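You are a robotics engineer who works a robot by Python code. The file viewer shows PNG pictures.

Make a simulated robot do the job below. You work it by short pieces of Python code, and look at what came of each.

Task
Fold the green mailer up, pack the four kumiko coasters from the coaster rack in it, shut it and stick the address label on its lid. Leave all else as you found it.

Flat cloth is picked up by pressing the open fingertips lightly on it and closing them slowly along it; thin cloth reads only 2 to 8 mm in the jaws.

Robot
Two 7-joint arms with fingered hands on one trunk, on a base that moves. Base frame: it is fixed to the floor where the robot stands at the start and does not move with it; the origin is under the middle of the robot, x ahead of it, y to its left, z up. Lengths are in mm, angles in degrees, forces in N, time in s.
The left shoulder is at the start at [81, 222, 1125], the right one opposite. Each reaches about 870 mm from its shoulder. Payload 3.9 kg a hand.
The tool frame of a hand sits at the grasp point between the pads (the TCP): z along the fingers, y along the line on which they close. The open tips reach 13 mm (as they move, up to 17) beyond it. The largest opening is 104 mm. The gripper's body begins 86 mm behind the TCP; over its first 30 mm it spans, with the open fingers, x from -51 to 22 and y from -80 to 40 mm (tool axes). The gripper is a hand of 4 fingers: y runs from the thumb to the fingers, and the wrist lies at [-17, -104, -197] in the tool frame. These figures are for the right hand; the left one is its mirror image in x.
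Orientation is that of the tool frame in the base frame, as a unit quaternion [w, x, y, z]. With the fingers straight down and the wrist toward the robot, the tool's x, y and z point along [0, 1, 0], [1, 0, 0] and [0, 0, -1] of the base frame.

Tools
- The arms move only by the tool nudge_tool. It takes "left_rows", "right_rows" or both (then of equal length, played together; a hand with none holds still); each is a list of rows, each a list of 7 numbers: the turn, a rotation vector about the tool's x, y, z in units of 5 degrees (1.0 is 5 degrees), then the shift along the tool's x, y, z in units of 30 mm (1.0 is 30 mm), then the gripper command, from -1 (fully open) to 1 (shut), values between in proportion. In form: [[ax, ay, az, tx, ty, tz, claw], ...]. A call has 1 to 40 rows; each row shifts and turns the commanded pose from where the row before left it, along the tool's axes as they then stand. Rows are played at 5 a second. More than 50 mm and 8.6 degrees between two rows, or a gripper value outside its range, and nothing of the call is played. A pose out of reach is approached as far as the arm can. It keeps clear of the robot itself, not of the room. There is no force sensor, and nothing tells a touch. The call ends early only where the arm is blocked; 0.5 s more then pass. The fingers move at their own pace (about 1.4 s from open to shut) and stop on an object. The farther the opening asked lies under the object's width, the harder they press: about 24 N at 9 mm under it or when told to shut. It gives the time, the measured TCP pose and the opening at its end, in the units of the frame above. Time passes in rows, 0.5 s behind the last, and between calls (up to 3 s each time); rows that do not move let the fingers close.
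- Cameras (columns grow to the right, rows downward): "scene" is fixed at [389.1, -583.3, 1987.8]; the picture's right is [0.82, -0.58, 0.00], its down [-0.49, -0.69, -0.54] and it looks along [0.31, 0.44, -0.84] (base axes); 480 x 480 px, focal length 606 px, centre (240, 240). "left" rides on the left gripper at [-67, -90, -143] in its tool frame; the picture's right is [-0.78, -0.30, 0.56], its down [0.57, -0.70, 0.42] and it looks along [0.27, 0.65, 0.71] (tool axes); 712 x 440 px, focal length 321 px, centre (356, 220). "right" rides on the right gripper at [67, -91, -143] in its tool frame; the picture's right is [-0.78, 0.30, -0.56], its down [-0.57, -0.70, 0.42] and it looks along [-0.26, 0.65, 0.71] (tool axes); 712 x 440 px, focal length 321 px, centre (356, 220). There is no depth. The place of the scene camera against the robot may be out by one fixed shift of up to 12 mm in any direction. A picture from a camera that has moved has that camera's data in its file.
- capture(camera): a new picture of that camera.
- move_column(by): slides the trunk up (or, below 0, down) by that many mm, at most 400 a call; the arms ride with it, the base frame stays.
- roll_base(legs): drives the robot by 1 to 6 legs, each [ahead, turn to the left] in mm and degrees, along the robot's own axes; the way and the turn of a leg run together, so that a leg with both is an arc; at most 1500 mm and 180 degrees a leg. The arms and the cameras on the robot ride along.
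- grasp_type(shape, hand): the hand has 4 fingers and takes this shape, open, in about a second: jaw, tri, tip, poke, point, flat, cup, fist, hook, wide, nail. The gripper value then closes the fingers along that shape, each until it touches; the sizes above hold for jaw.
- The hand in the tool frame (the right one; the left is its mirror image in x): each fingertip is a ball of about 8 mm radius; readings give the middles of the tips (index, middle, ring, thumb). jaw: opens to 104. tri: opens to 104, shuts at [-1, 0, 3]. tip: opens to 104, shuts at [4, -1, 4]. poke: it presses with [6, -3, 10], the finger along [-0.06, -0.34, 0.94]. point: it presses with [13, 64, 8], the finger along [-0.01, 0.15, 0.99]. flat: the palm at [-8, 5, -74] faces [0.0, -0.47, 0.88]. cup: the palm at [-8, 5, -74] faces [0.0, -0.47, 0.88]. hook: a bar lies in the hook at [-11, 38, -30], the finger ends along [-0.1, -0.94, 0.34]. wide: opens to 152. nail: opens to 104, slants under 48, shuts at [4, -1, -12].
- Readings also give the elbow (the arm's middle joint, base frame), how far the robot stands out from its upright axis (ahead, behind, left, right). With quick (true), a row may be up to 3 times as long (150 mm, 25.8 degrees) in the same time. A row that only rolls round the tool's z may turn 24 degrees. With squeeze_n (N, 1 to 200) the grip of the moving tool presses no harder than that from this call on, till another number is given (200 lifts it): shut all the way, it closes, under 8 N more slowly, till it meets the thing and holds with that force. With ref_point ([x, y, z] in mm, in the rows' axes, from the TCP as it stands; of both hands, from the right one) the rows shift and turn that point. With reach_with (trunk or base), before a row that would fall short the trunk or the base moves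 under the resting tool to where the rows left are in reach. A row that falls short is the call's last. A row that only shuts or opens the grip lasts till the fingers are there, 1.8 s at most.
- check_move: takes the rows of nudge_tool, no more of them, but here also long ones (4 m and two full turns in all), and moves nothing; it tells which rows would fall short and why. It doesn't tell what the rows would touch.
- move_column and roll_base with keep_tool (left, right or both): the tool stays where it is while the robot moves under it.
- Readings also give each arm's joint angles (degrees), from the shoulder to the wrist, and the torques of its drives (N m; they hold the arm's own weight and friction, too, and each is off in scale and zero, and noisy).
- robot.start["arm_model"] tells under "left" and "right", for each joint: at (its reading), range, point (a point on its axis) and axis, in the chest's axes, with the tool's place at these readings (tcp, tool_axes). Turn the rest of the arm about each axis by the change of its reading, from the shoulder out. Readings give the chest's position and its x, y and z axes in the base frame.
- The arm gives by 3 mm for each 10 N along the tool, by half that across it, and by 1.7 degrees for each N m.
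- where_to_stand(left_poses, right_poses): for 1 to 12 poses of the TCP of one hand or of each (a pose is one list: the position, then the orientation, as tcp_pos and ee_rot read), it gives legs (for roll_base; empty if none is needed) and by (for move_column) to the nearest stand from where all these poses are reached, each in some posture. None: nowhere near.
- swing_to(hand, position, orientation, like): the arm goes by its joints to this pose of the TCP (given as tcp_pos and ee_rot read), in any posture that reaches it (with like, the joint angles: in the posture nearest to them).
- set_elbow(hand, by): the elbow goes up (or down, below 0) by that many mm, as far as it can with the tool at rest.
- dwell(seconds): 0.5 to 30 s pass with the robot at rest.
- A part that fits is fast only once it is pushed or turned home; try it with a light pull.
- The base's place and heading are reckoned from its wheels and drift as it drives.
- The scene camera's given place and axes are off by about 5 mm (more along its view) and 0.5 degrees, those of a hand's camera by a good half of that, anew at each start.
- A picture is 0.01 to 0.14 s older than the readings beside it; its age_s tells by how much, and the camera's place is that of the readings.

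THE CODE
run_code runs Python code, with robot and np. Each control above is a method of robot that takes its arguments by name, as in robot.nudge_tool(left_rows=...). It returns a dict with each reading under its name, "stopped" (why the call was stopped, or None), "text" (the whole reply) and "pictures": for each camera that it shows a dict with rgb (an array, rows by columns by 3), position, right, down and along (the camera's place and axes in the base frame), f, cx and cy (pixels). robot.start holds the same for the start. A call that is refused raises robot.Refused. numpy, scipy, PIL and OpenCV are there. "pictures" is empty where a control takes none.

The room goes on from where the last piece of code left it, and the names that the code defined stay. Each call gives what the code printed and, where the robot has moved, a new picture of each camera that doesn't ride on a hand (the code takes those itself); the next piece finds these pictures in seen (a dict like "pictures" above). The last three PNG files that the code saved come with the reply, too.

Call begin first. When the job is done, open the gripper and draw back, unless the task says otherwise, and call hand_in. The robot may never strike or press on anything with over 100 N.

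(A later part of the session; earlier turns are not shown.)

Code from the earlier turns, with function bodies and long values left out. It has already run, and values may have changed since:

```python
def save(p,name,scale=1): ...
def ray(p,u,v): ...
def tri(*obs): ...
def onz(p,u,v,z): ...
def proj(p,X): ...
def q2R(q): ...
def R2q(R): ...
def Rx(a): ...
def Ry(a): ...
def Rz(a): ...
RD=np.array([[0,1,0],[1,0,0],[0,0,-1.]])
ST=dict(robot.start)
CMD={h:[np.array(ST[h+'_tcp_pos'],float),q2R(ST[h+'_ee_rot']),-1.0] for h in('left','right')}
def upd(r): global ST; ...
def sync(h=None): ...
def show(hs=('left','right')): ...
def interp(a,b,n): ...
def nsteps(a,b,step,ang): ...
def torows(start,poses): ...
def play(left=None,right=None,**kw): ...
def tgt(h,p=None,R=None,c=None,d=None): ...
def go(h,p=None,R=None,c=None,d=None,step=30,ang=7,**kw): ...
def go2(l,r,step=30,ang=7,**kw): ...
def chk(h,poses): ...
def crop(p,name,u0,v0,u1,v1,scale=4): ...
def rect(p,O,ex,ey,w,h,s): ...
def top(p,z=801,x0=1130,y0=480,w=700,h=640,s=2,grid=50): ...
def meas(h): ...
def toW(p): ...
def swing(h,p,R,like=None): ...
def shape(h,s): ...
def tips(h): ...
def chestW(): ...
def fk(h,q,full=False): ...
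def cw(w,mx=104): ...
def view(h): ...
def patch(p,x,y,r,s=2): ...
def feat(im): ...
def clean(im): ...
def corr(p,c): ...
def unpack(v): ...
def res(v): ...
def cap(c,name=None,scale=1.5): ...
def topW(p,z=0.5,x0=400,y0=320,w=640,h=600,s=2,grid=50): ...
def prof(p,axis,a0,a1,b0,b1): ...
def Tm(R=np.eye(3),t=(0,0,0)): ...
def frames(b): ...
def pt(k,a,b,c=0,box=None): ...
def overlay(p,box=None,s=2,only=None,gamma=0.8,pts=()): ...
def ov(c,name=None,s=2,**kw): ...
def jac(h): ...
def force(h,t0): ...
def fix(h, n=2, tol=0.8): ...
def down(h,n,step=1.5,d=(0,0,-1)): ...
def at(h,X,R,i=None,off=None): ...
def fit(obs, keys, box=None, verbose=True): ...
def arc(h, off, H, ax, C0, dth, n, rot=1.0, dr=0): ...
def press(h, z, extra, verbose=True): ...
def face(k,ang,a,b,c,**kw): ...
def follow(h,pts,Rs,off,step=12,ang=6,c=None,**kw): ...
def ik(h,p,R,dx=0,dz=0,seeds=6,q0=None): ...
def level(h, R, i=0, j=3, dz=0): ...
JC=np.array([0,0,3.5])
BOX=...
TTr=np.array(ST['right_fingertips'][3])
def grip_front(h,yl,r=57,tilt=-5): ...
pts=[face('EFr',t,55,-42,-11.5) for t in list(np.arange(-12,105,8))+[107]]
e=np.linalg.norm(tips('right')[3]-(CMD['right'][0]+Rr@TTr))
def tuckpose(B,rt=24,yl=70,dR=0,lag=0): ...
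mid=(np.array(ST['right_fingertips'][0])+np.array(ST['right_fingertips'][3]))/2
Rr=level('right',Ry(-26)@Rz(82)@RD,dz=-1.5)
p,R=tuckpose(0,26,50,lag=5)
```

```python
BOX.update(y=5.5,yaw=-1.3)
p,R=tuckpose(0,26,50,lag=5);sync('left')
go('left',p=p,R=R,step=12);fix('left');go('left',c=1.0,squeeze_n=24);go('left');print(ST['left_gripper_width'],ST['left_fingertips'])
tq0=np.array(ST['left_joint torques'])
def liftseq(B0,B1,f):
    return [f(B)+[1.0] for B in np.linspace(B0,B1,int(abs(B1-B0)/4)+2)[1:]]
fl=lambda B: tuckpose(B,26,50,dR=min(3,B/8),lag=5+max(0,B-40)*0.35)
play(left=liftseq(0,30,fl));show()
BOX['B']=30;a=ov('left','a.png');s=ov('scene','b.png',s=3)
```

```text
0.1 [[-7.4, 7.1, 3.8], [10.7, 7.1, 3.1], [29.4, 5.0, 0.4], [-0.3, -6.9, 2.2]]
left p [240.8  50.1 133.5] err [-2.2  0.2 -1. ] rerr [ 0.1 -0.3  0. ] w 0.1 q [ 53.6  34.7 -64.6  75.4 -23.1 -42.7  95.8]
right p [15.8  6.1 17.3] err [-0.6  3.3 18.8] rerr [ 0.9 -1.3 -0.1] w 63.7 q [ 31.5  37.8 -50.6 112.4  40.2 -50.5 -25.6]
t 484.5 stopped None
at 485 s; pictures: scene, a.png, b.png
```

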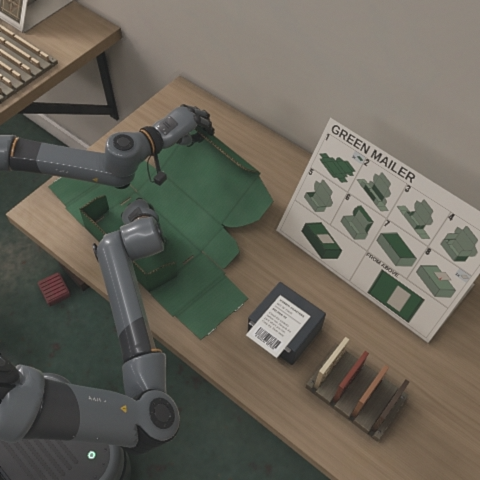

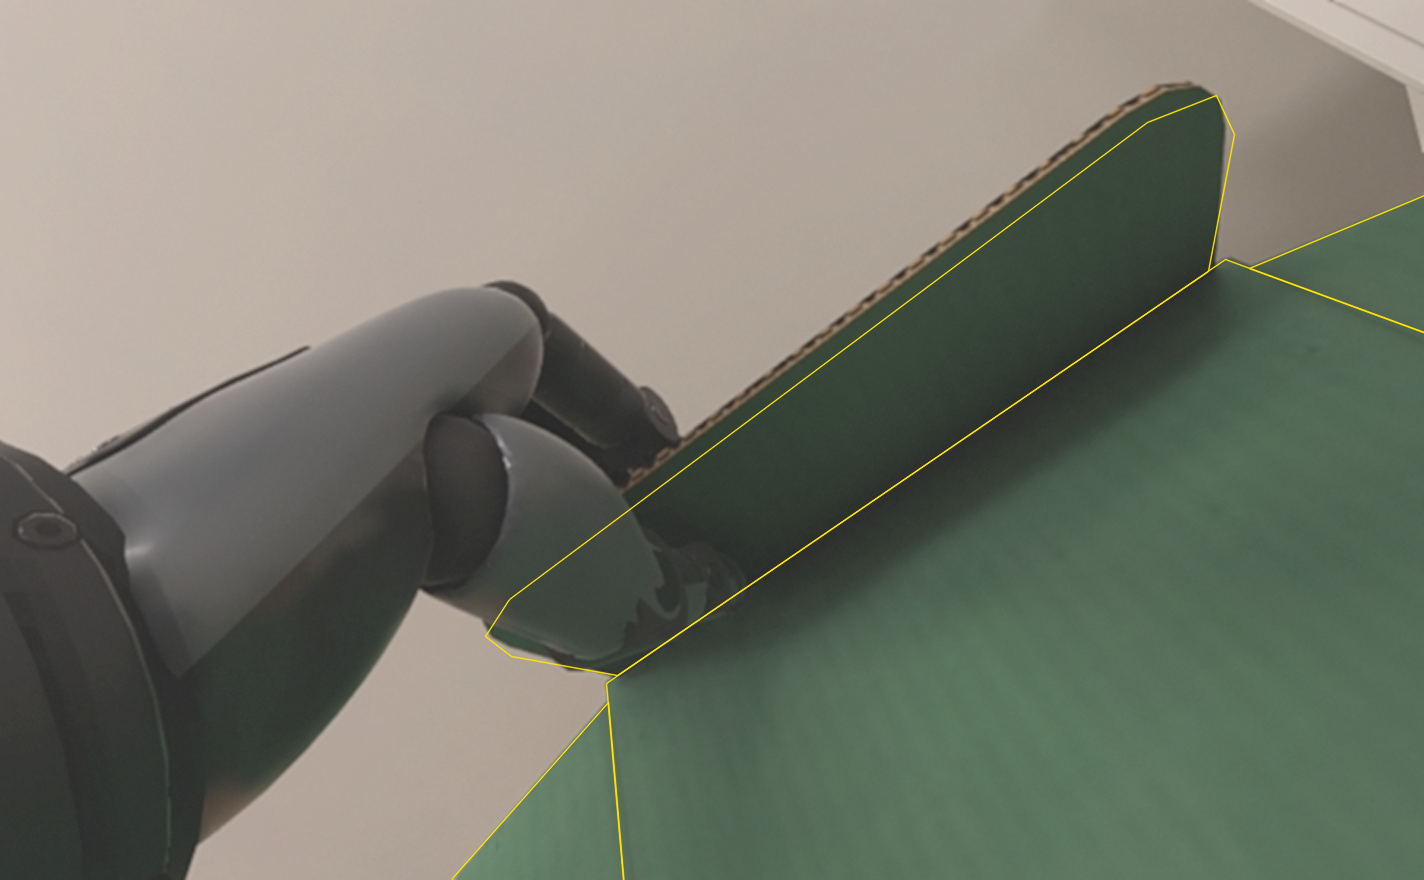

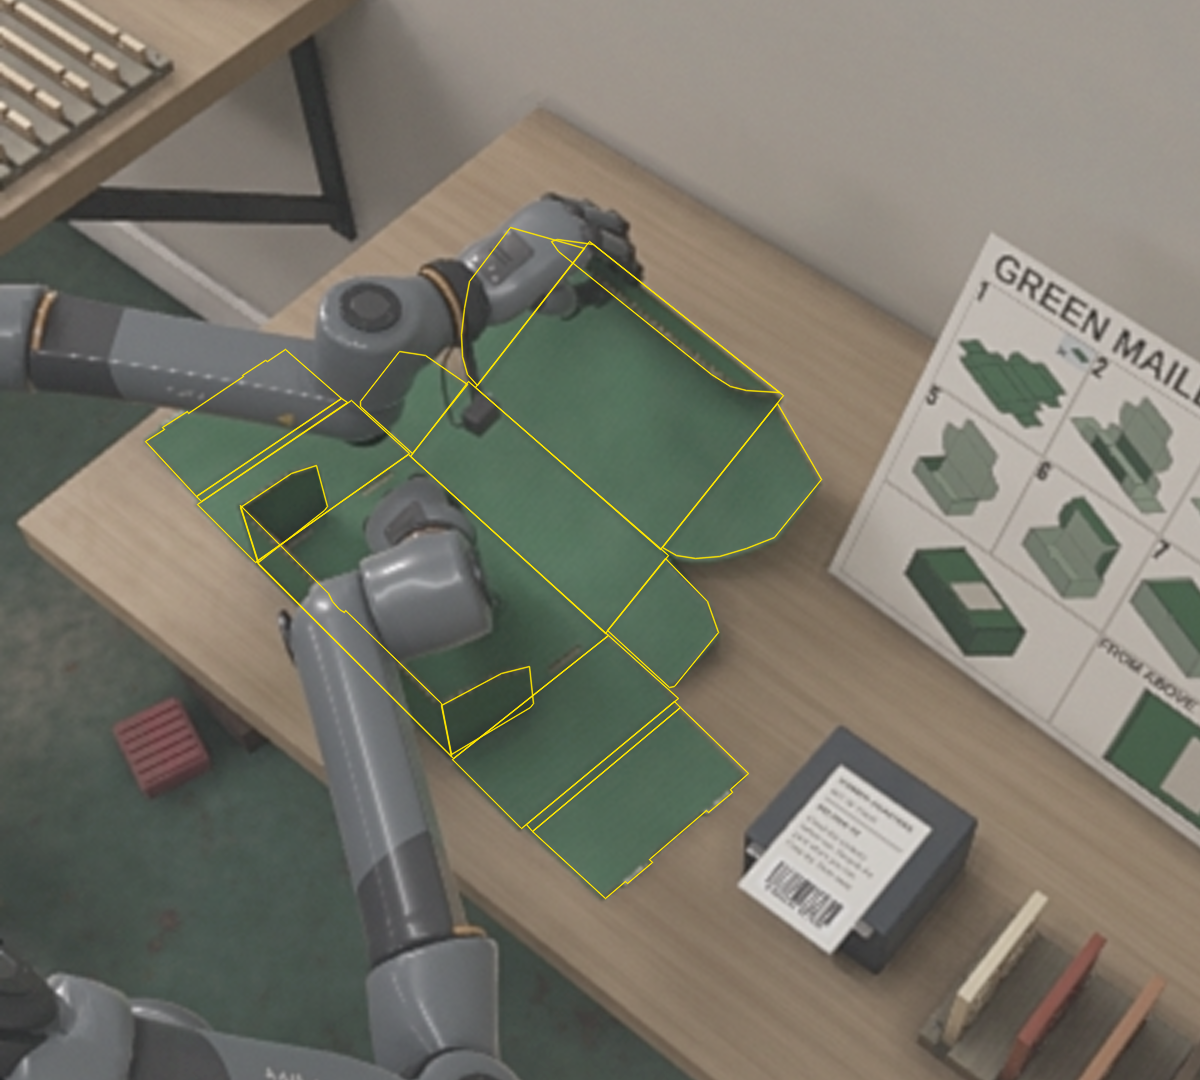

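```python
play(left=liftseq(30,70,fl));show()
BOX['B']=70;a=ov('left','a.png');s=ov('scene','b.png',s=3)
chk('left',[fl(B) for B in(80,90,100,110)])
```

```text
left p [112.5  53.7 219.3] err [-2.4  0.8  1.9] rerr [ 0.2 -0.3 -0. ] w 0.1 q [ 39.4  45.  -62.  100.5 -63.  -60.3 112.9]
right p [15.8  6.  17.3] err [-0.6  3.2 18.8] rerr [ 0.9 -1.3 -0.1] w 63.7 q [ 31.6  37.8 -50.5 112.5  40.3 -50.6 -25.6]
t 487.1 stopped None
every row is in reach
left fingertips at the last pose, as now bent (base frame): [[624.0, 199.0, 1006.0], [622.0, 217.0, 1006.0], [618.0, 236.0, 1005.0], [624.0, 207.0, 993.0]]
at 487 s; pictures: scene, a.png, b.png
```

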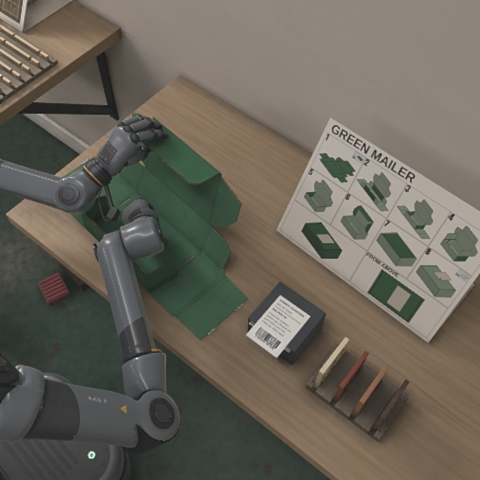

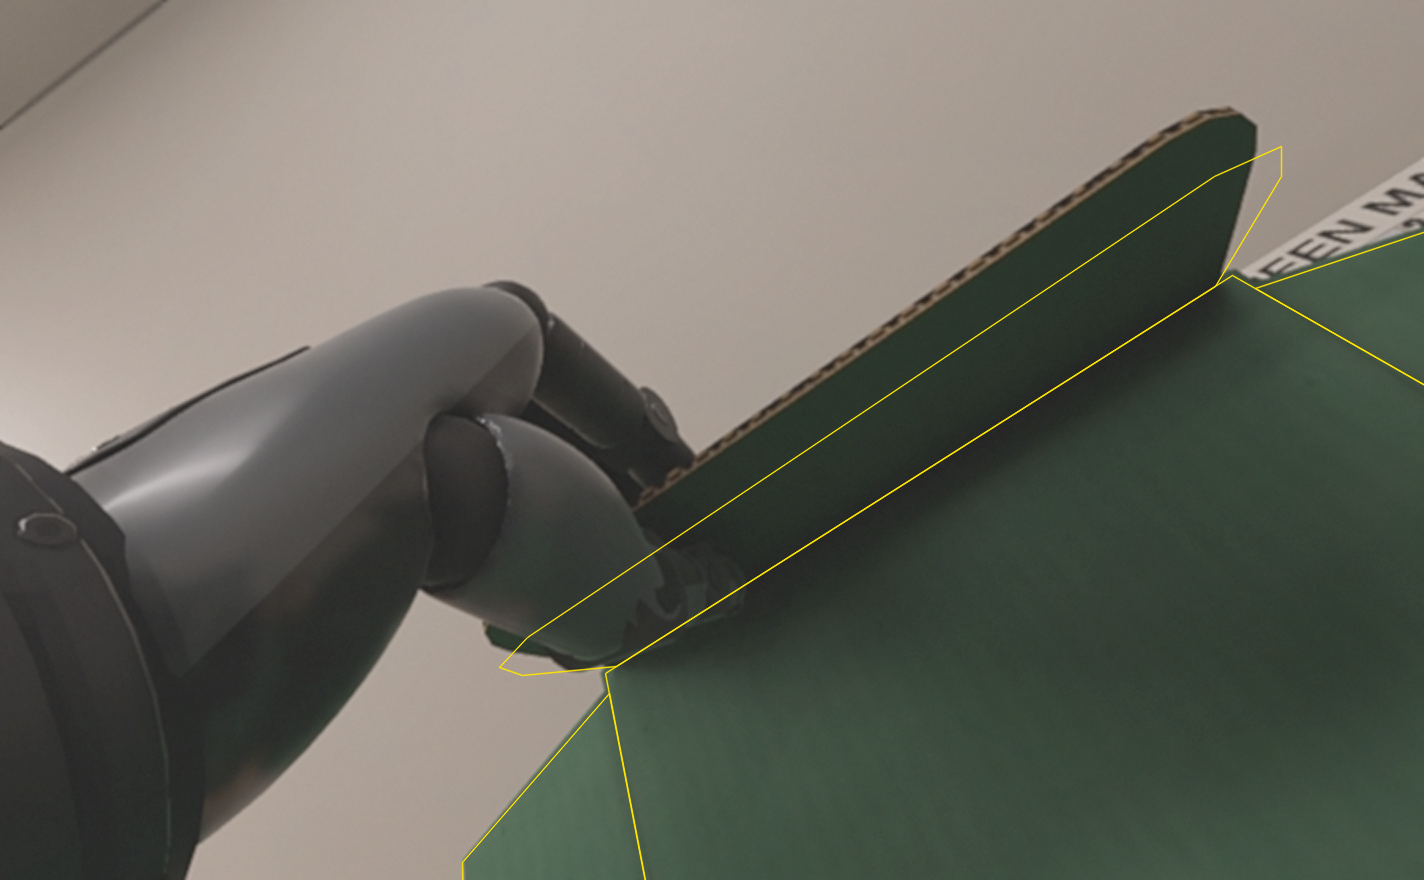

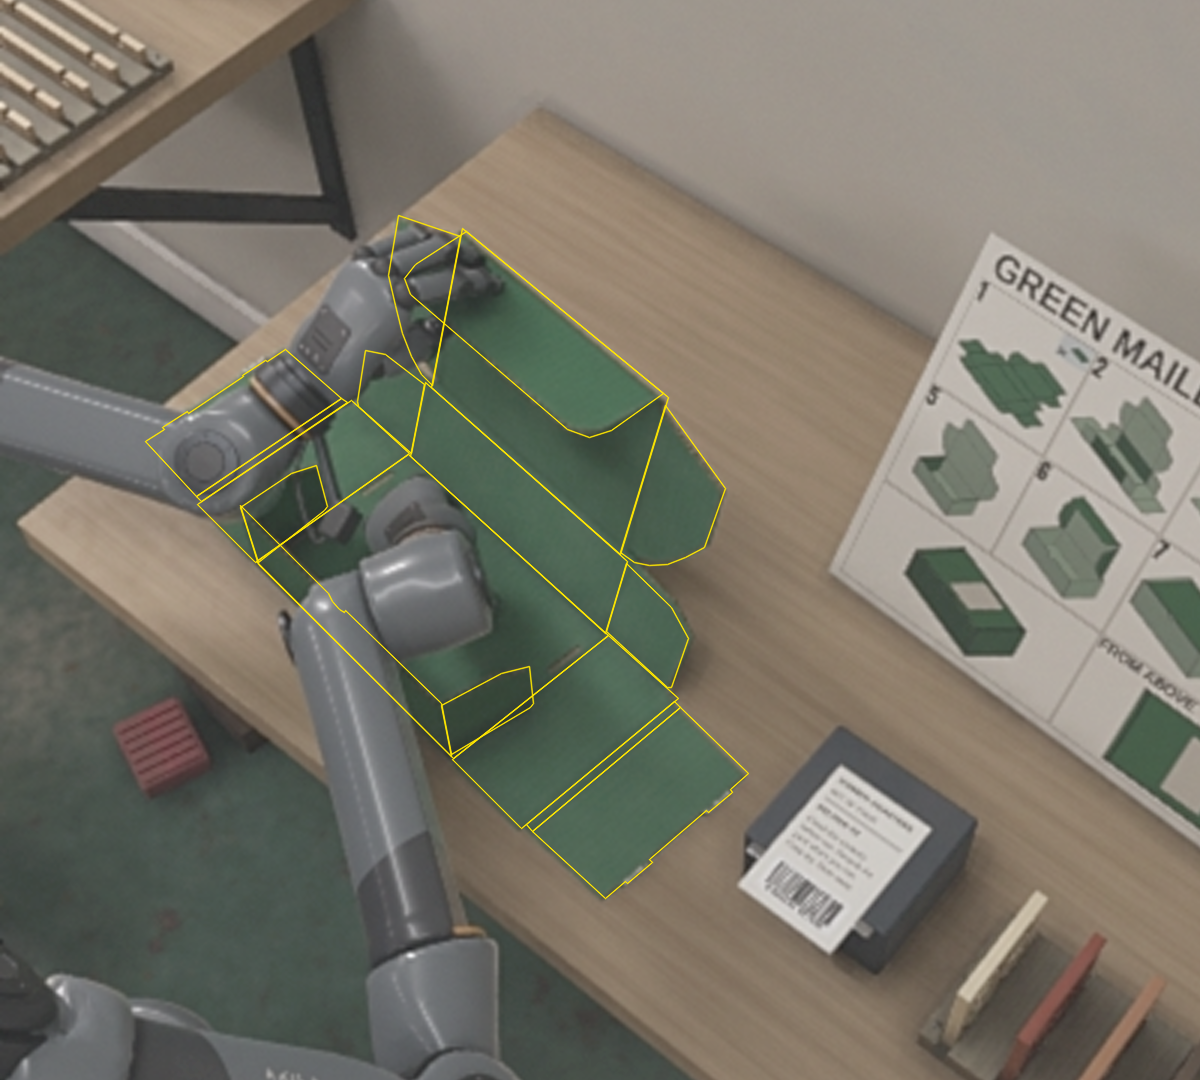

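```python
th=np.array(ST['right_fingertips'][3]);p0,R0,c=CMD['right'];C=p0+R0@th
seq=[[C-Rx(t)@R0@th,Rx(t)@R0,c] for t in np.linspace(0,21,8)[1:]]
play(right=seq);print(tips('right'))
play(left=liftseq(70,95,fl));show()
BOX['B']=95;BOX['T']=90;a=ov('right','a.png');s=ov('scene','b.png',s=3)
```

```text
[[ 12.9  40.6  40.6]
 [  4.  -22.8  72.9]
 [ 16.5 -33.   85.3]
 [ 14.6 -38.3  15. ]]
left p [ 18.8  55.9 221. ] err [0.6 0.8 2.8] rerr [-0.2 -0.4  0.4] w 0.1 q [ 33.1  47.5 -67.6 105.8 -85.2 -75.7 120.6]
right p [18.3 -3.2 30.5] err [ 1.9 -2.1 18. ] rerr [-1.5 -1.8 -0.2] w 67.4 q [ 25.   43.5 -45.  113.7  57.3 -32.  -35.5]
t 490.9 stopped None
at 491 s; pictures: scene, a.png, b.png
```

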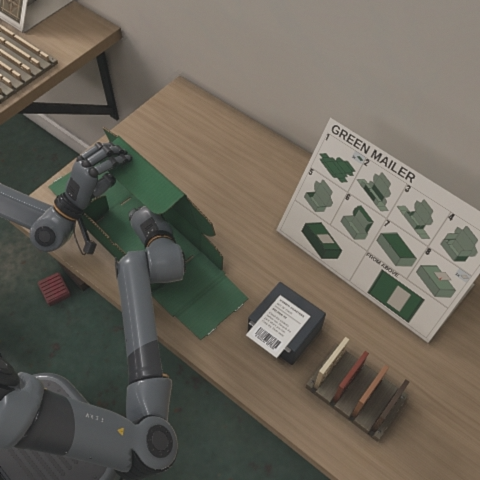

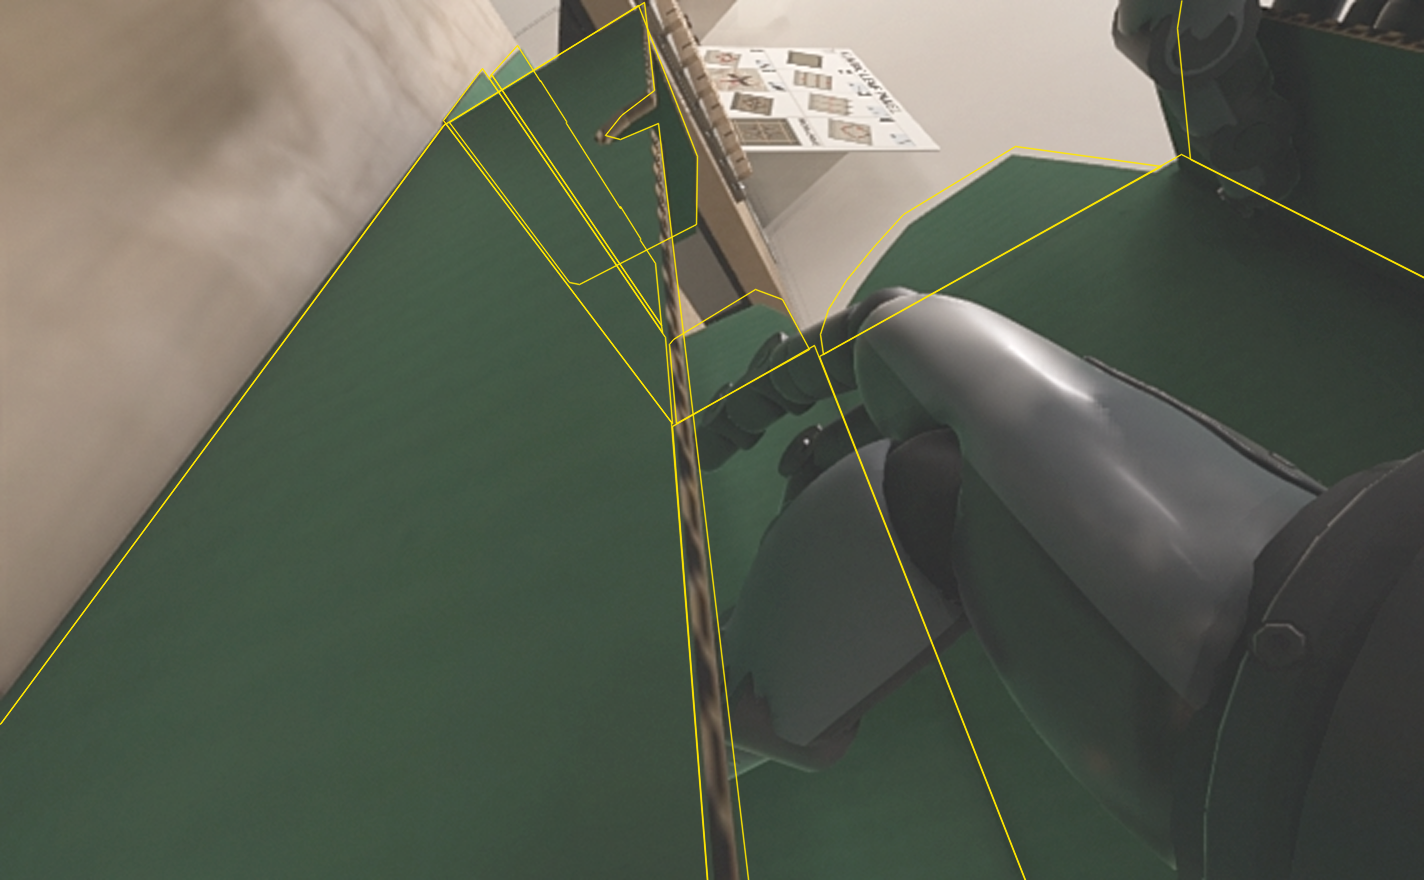

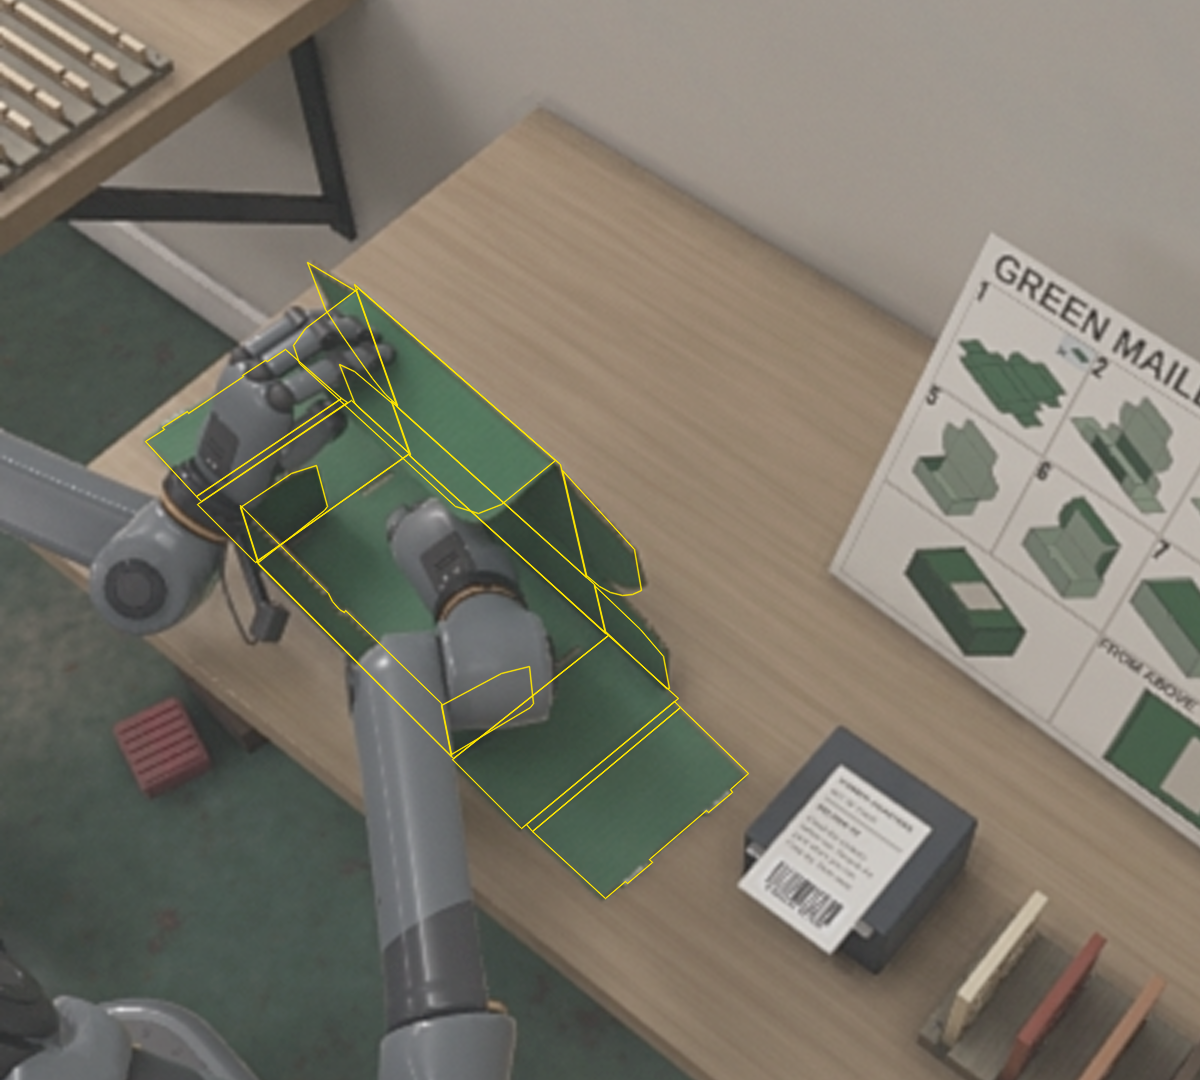

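```python
go('right',d=[-15,0,0],step=4)
BOX['T']=108.4
fl2=lambda B: tuckpose(B,26,50,dR=3+min(3,(B-95)/3),lag=5+max(0,B-40)*0.35)
play(left=liftseq(95,113,fl2));show()
B3=dict(BOX,B=110,L=4,T=80);a=ov('right','a.png',box=B3);s=ov('scene','b.png',s=3,box=B3)
```

```text
STOPPED stopped in row 5 (left hand): the arm was blocked; the commanded pose is now the measured one
time_s: 493.9
left_tcp_pos: [616.7, 206.2, 1006.5]
left_ee_rot: [0.522, 0.428, 0.47, 0.569]
left_gripper_width: 0.1
left_shape: jaw
left_fingertips: [[-6.6, 6.4, 4.2], [10.6, 6.4, 2.7], [30.0, 6.0, -1.8], [0.2, -7.4, 3.1]]
left_joint angles: [29.2, 46.2, -71.2, 104.0, -99.9, -86.1, 124.1]
left_joint torques: [8.11, 2.59, 5.82, 2.33, 0.03, 0.26, 0.15]
left_elbow: [282.5, 492.9, 961.9]
right_tcp_pos: [672.8, 157.5, 835.5]
right_ee_rot: [0.214, 0.007, 0.956, 0.2]
right_gripper_width: 66.0
right_sha
left p [-41.7  56.7 206.5] err [0. 0. 0.] rerr [0. 0. 0.] w 0.1 q [ 29.2  46.2 -71.2 104.  -99.9 -86.1 124.1]
right p [ 4.6 -1.4 35.5] err [ 3.2 -0.3 23. ] rerr [-1.8 -2.8  0.4] w 66.0 q [ 23.2  44.4 -44.7 116.9  54.9 -32.3 -34.4]
t 493.9 stopped stopped in row 5 (left hand): the arm was blocked; the commanded pose is now the measured one
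at 494 s; pictures: scene, a.png, b.png
```

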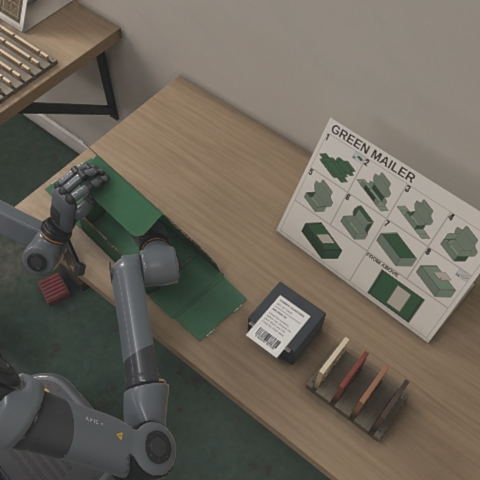

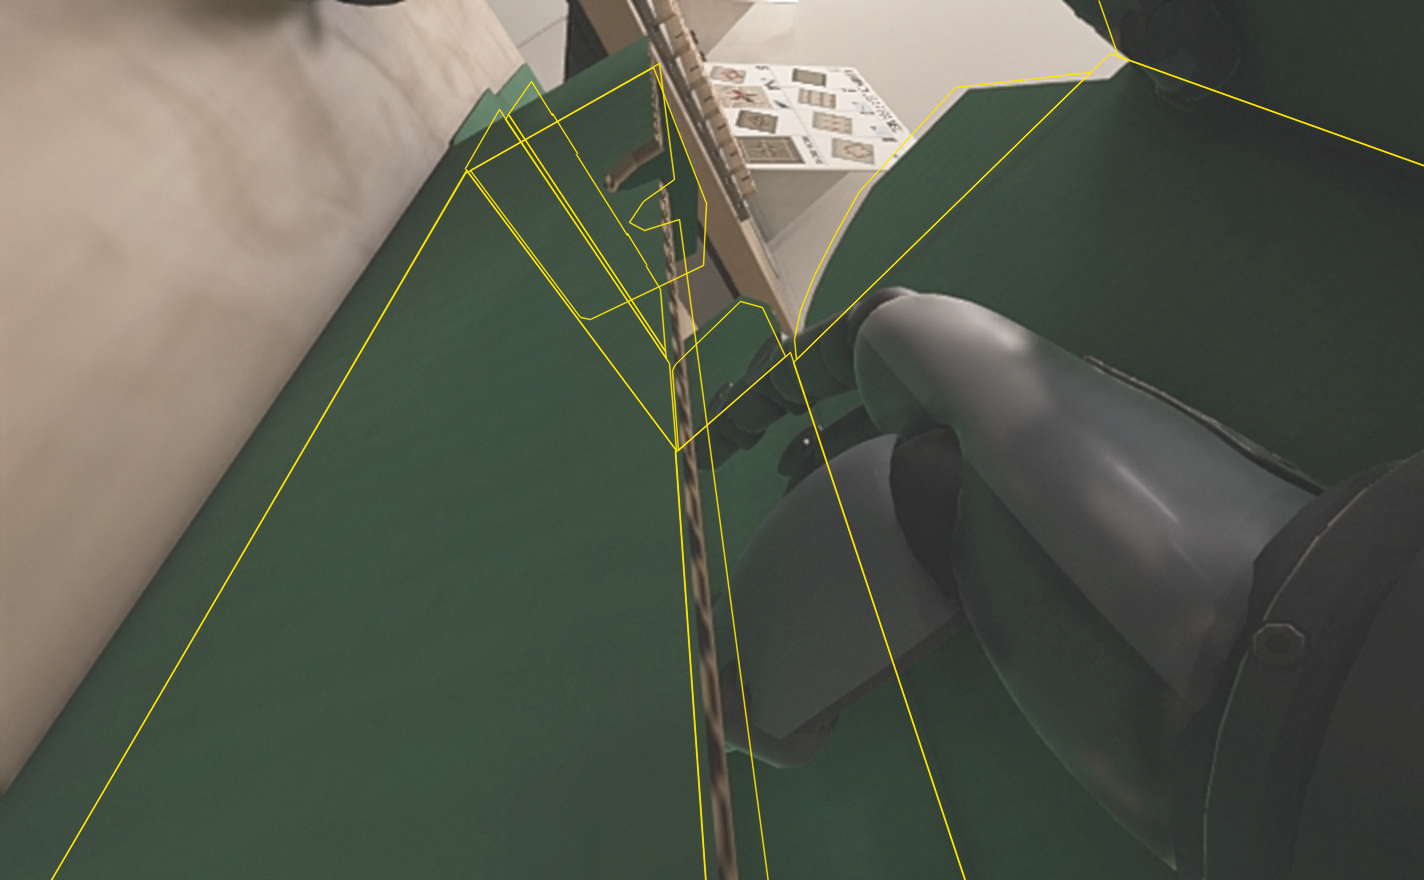

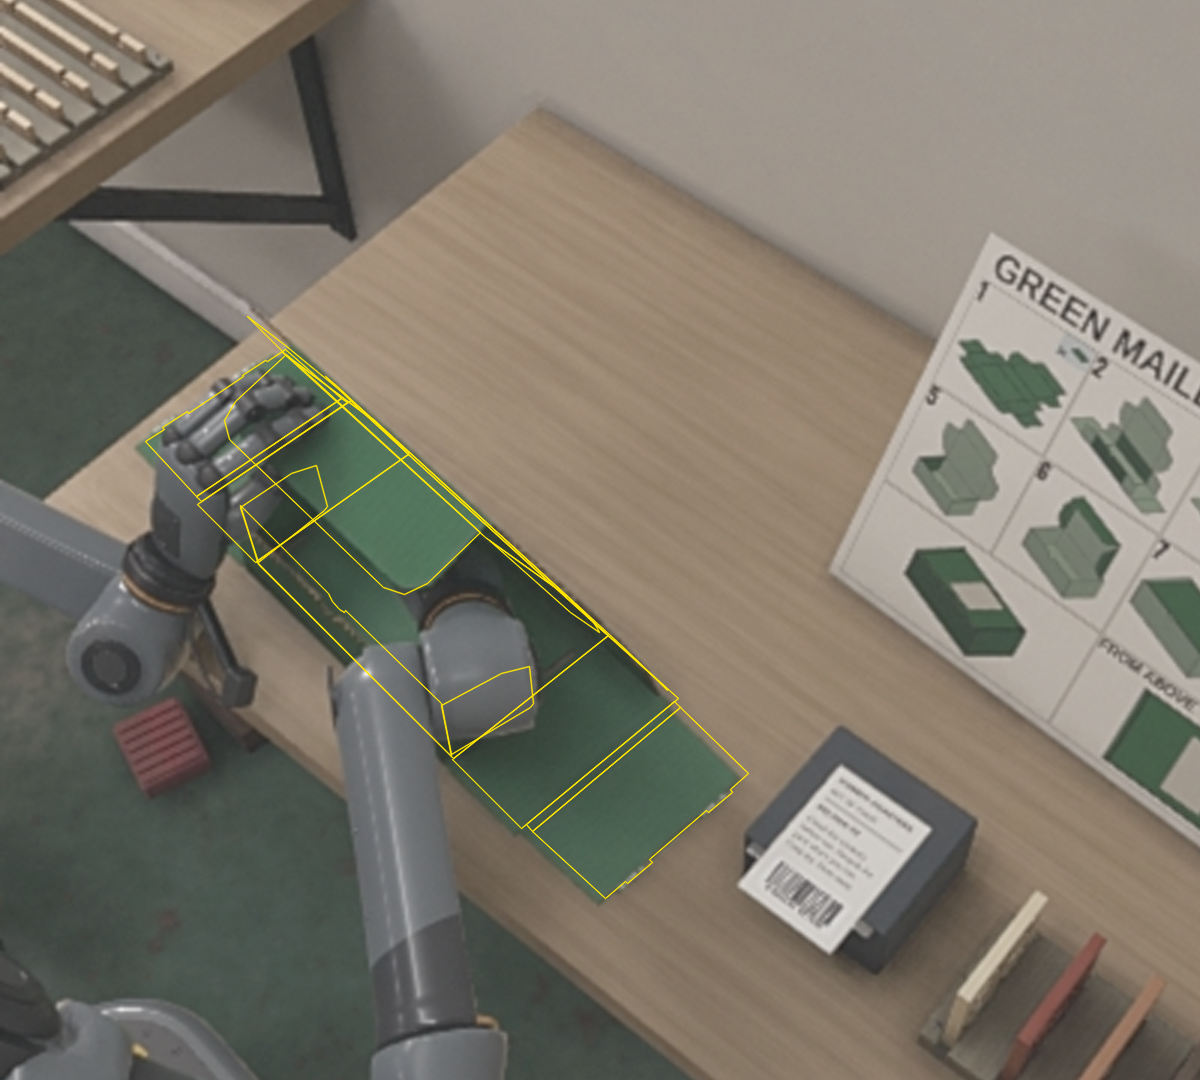

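```python
go('left',d=[-4,0,-8],step=3);show()
B3=dict(BOX,x=-20,B=106,L=6,T=80);a=ov('right','a.png',box=B3);b=ov('left','b.png',box=B3)
```

```text
STOPPED stopped in row 3 (left hand): the arm was blocked; the commanded pose is now the measured one
time_s: 496.2
left_tcp_pos: [616.7, 207.1, 1019.8]
left_ee_rot: [0.521, 0.425, 0.469, 0.573]
left_gripper_width: 0.1
left_shape: jaw
left_fingertips: [[-7.3, 5.0, 3.3], [10.7, 5.7, 2.6], [30.0, 6.0, -1.8], [0.2, -7.4, 3.1]]
left_joint angles: [29.5, 47.1, -70.3, 105.7, -99.8, -85.5, 123.0]
left_joint torques: [9.67, 1.66, 9.34, 6.35, -0.61, -0.66, 0.15]
left_elbow: [287.0, 496.0, 966.4]
right_tcp_pos: [672.3, 158.3, 835.5]
right_ee_rot: [0.207, 0.011, 0.958, 0.199]
right_gripper_width: 65.9
righ
left p [-41.5  57.6 219.8] err [0. 0. 0.] rerr [0. 0. 0.] w 0.1 q [ 29.5  47.1 -70.3 105.7 -99.8 -85.5 123. ]
right p [ 4.3 -0.5 35.5] err [ 2.9  0.6 23. ] rerr [-1.7 -1.9  0.1] w 65.9 q [ 22.9  44.2 -44.5 117.4  54.3 -32.9 -33.2]
t 496.2 stopped stopped in row 3 (left hand): the arm was blocked; the commanded pose is now the measured one
at 496 s; pictures: scene, a.png, b.png
```

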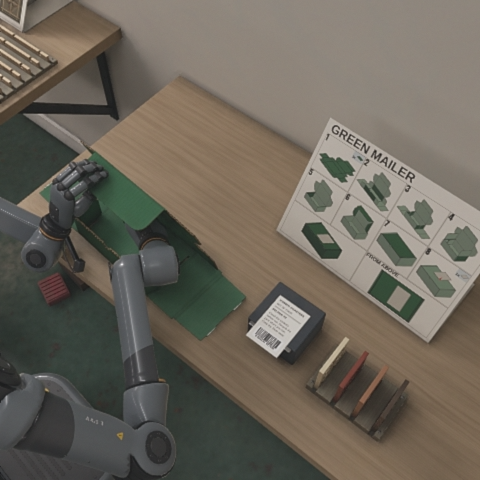

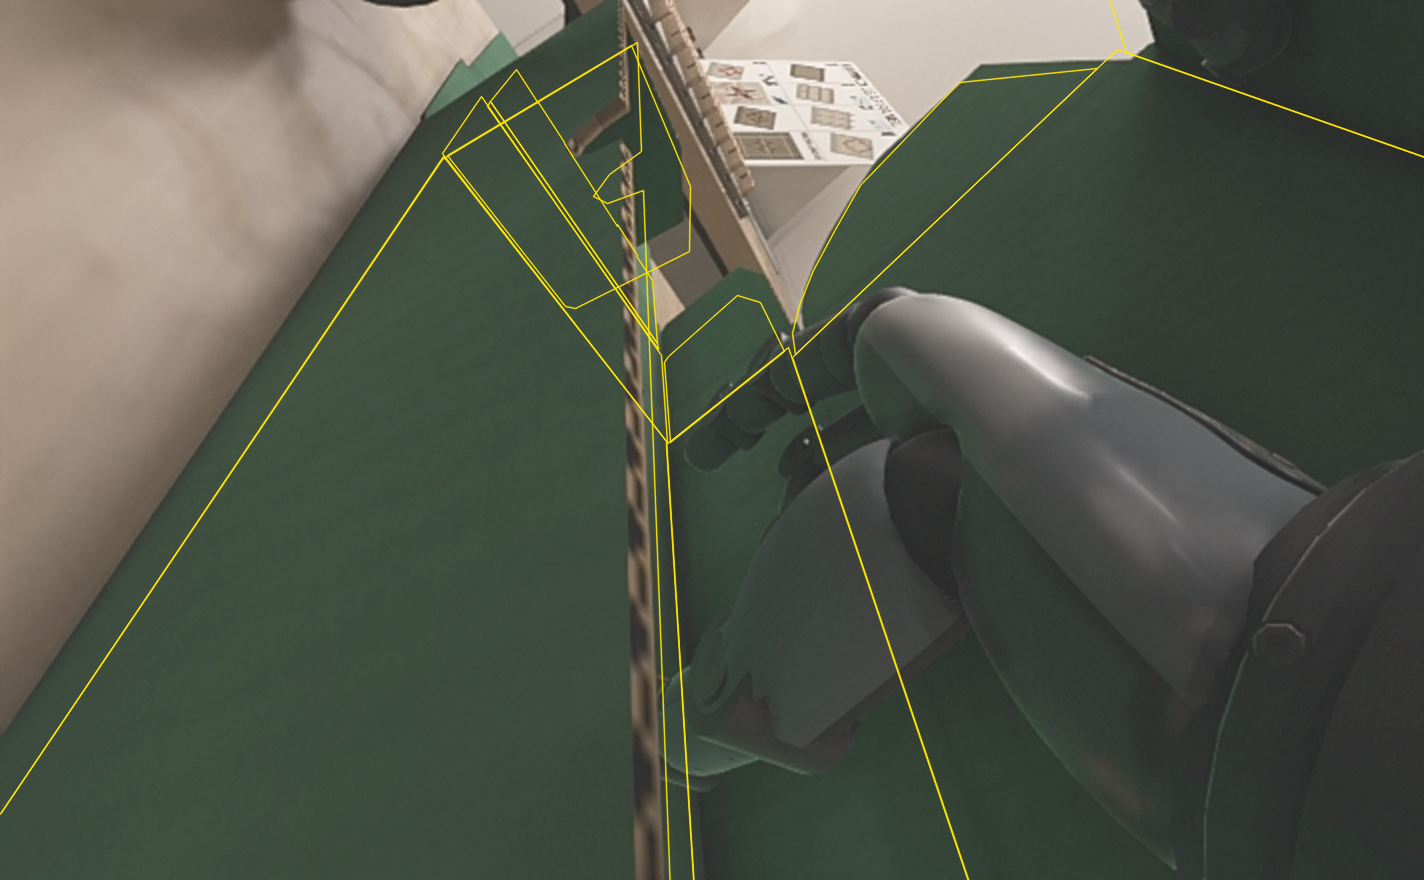

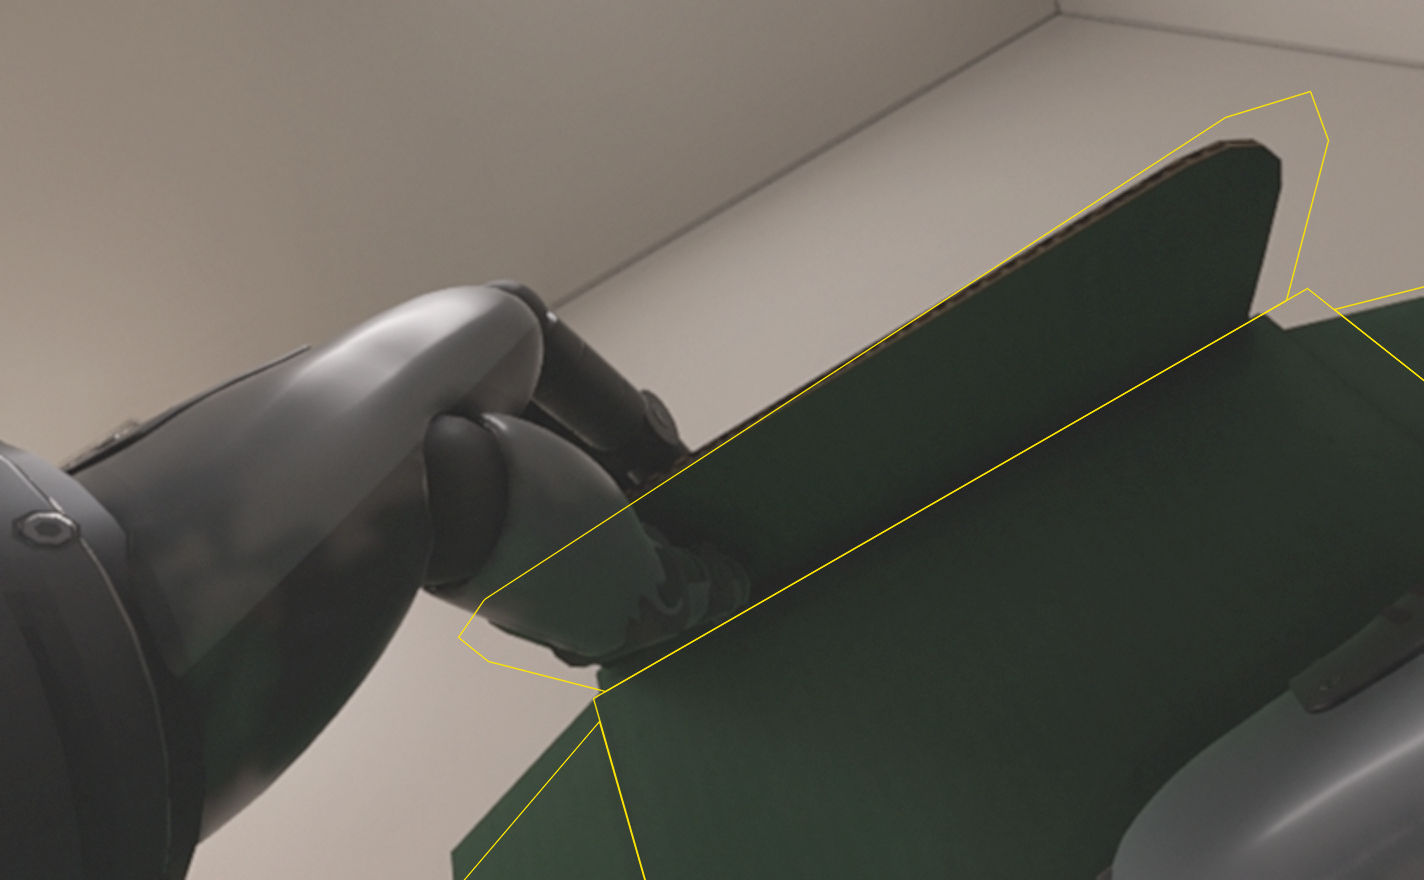

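```python
def joints(h):
    p,Q,pts,axs=fk(h,ST[h+'_joint angles'],True);cp,cR=chestW();return pts@cR.T+cp,axs@cR.T
J,A=joints('left');print(J);print(A*10)
print(ray(a,200,2));print(b['position'],a['position']);print(ST['left_elbow'],chestW()[0])
s=cap('scene');crop(s,'a.png',0,120,200,340,6)
print(joints('right')[0])
```

```text
[[-467.7  153.5  343.8]
 [-457.1  222.1  346.3]
 [-419.7  282.5  296.6]
 [-316.9  402.3  166.4]
 [-258.4  321.2  113.4]
 [-211.    88.9   78.1]
 [-174.8   85.7  119.3]]
[[-0.1 -9.6 -3. ]
 [ 8.7 -1.5  4.7]
 [-4.3 -7.   5.7]
 [-7.4 -0.9 -6.7]
 [-3.8  8.7  3. ]
 [ 6.7  4.9 -5.6]
 [-6.6  0.6 -7.5]]
(array([-131.1, -109.4,   94.8]), array([-0. ,  1. , -0.3]))
[-167.1   -1.1   98.1] [-131.1 -109.4   94.8]
[287.0, 496.0, 966.4] [-538.6    0.3  343.7]
[[-469.8 -153.6  343.8]
 [-462.2 -222.7  345.3]
 [-432.5 -281.6  289.1]
 [-339.9 -401.5  151.6]
 [-261.2 -320.5  144.9]
 [ -84.4 -160.   166.1]
 [ -60.5 -116.6  142.3]]
at 496 s; pictures: a.png
```

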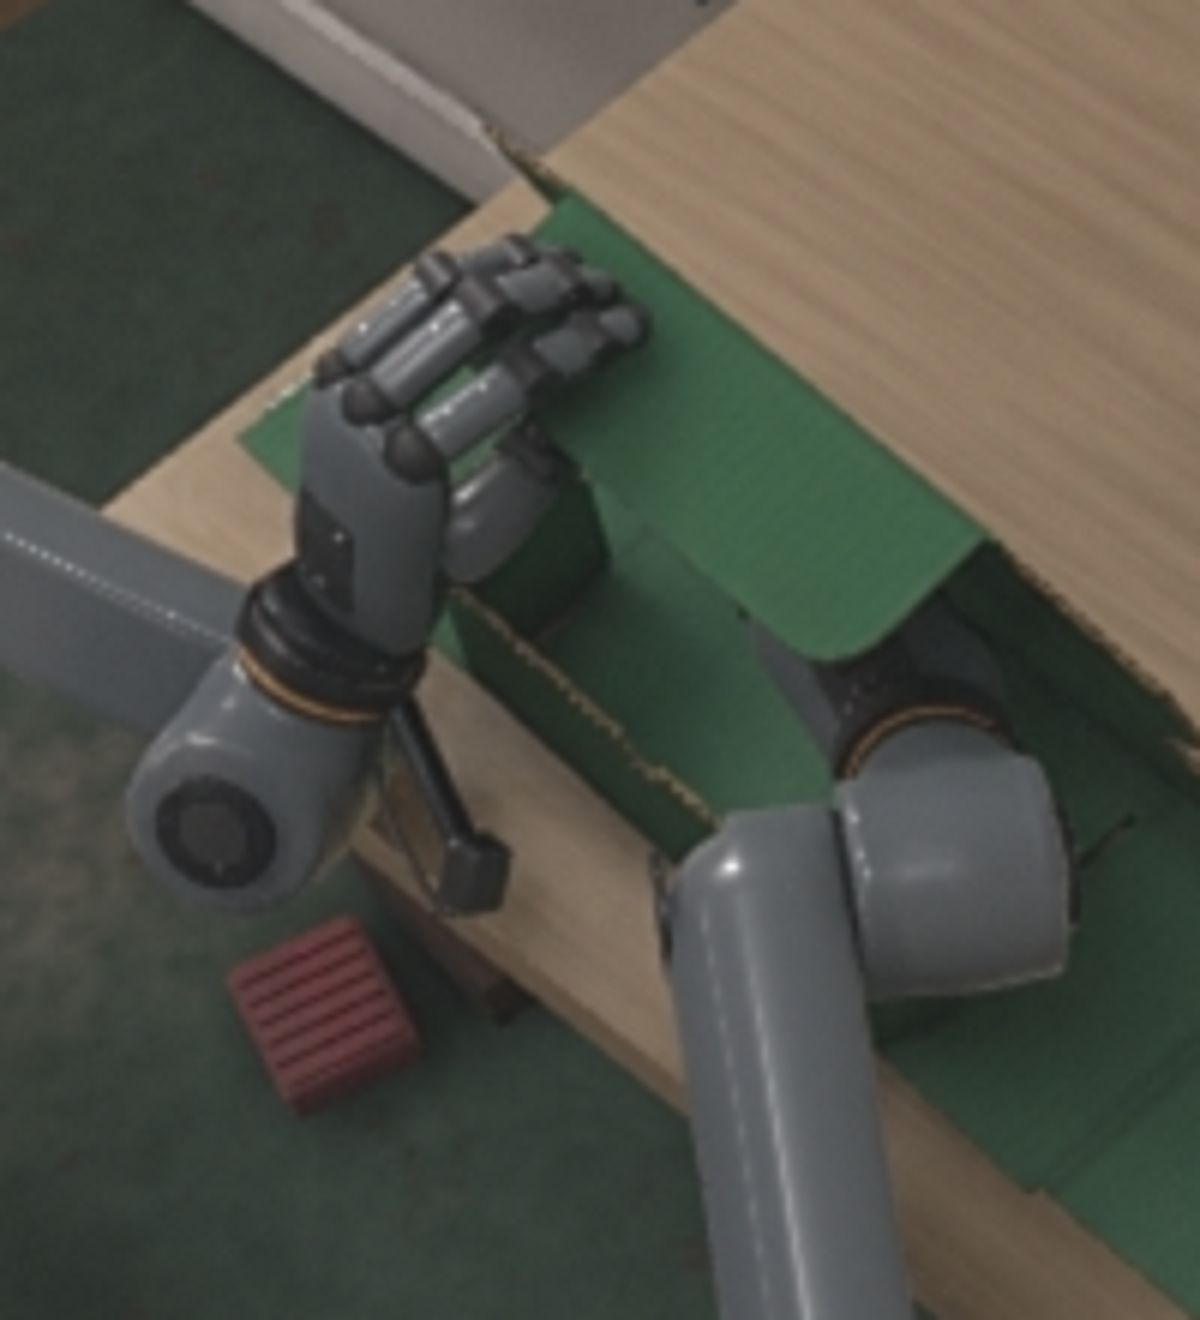

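```python
def fore(h):
    J,A=joints(h);v=J[5]-J[4];d=v-A[4]*(v@A[4]);return J[5]-d
print(fore('left'))
r=upd(robot.set_elbow(hand='left',by=90));print(r['stopped'],fore('left'));sync('left')
go('left',R=Ry(5)@CMD['left'][1],ang=3)
go('left',p=[-47,57,201],step=4);print(fore('left'));show()
B3=dict(BOX,x=-20,B=106,L=6,T=78);a=ov('right','a.png',box=B3);b=ov('left','b.png',box=B3)
```

```text
[-169.5  118.9   43.9]
None [-169.5  119.6   43.9]
[-192.2  116.4   37.6]
left p [-51.2  57.6 204.9] err [-4.2  0.6  3.9] rerr [ 0.1 -1.   0.1] w 0.1 q [  46.4   49.9  -92.   108.   -85.7 -100.   120.4]
right p [ 3.5  0.4 32.5] err [ 2.1  1.4 20. ] rerr [-1.5 -2.1  0.2] w 68.0 q [ 23.   44.1 -44.8 116.9  54.8 -32.5 -33.8]
t 500.1 stopped None
at 500 s; pictures: scene, a.png, b.png
```

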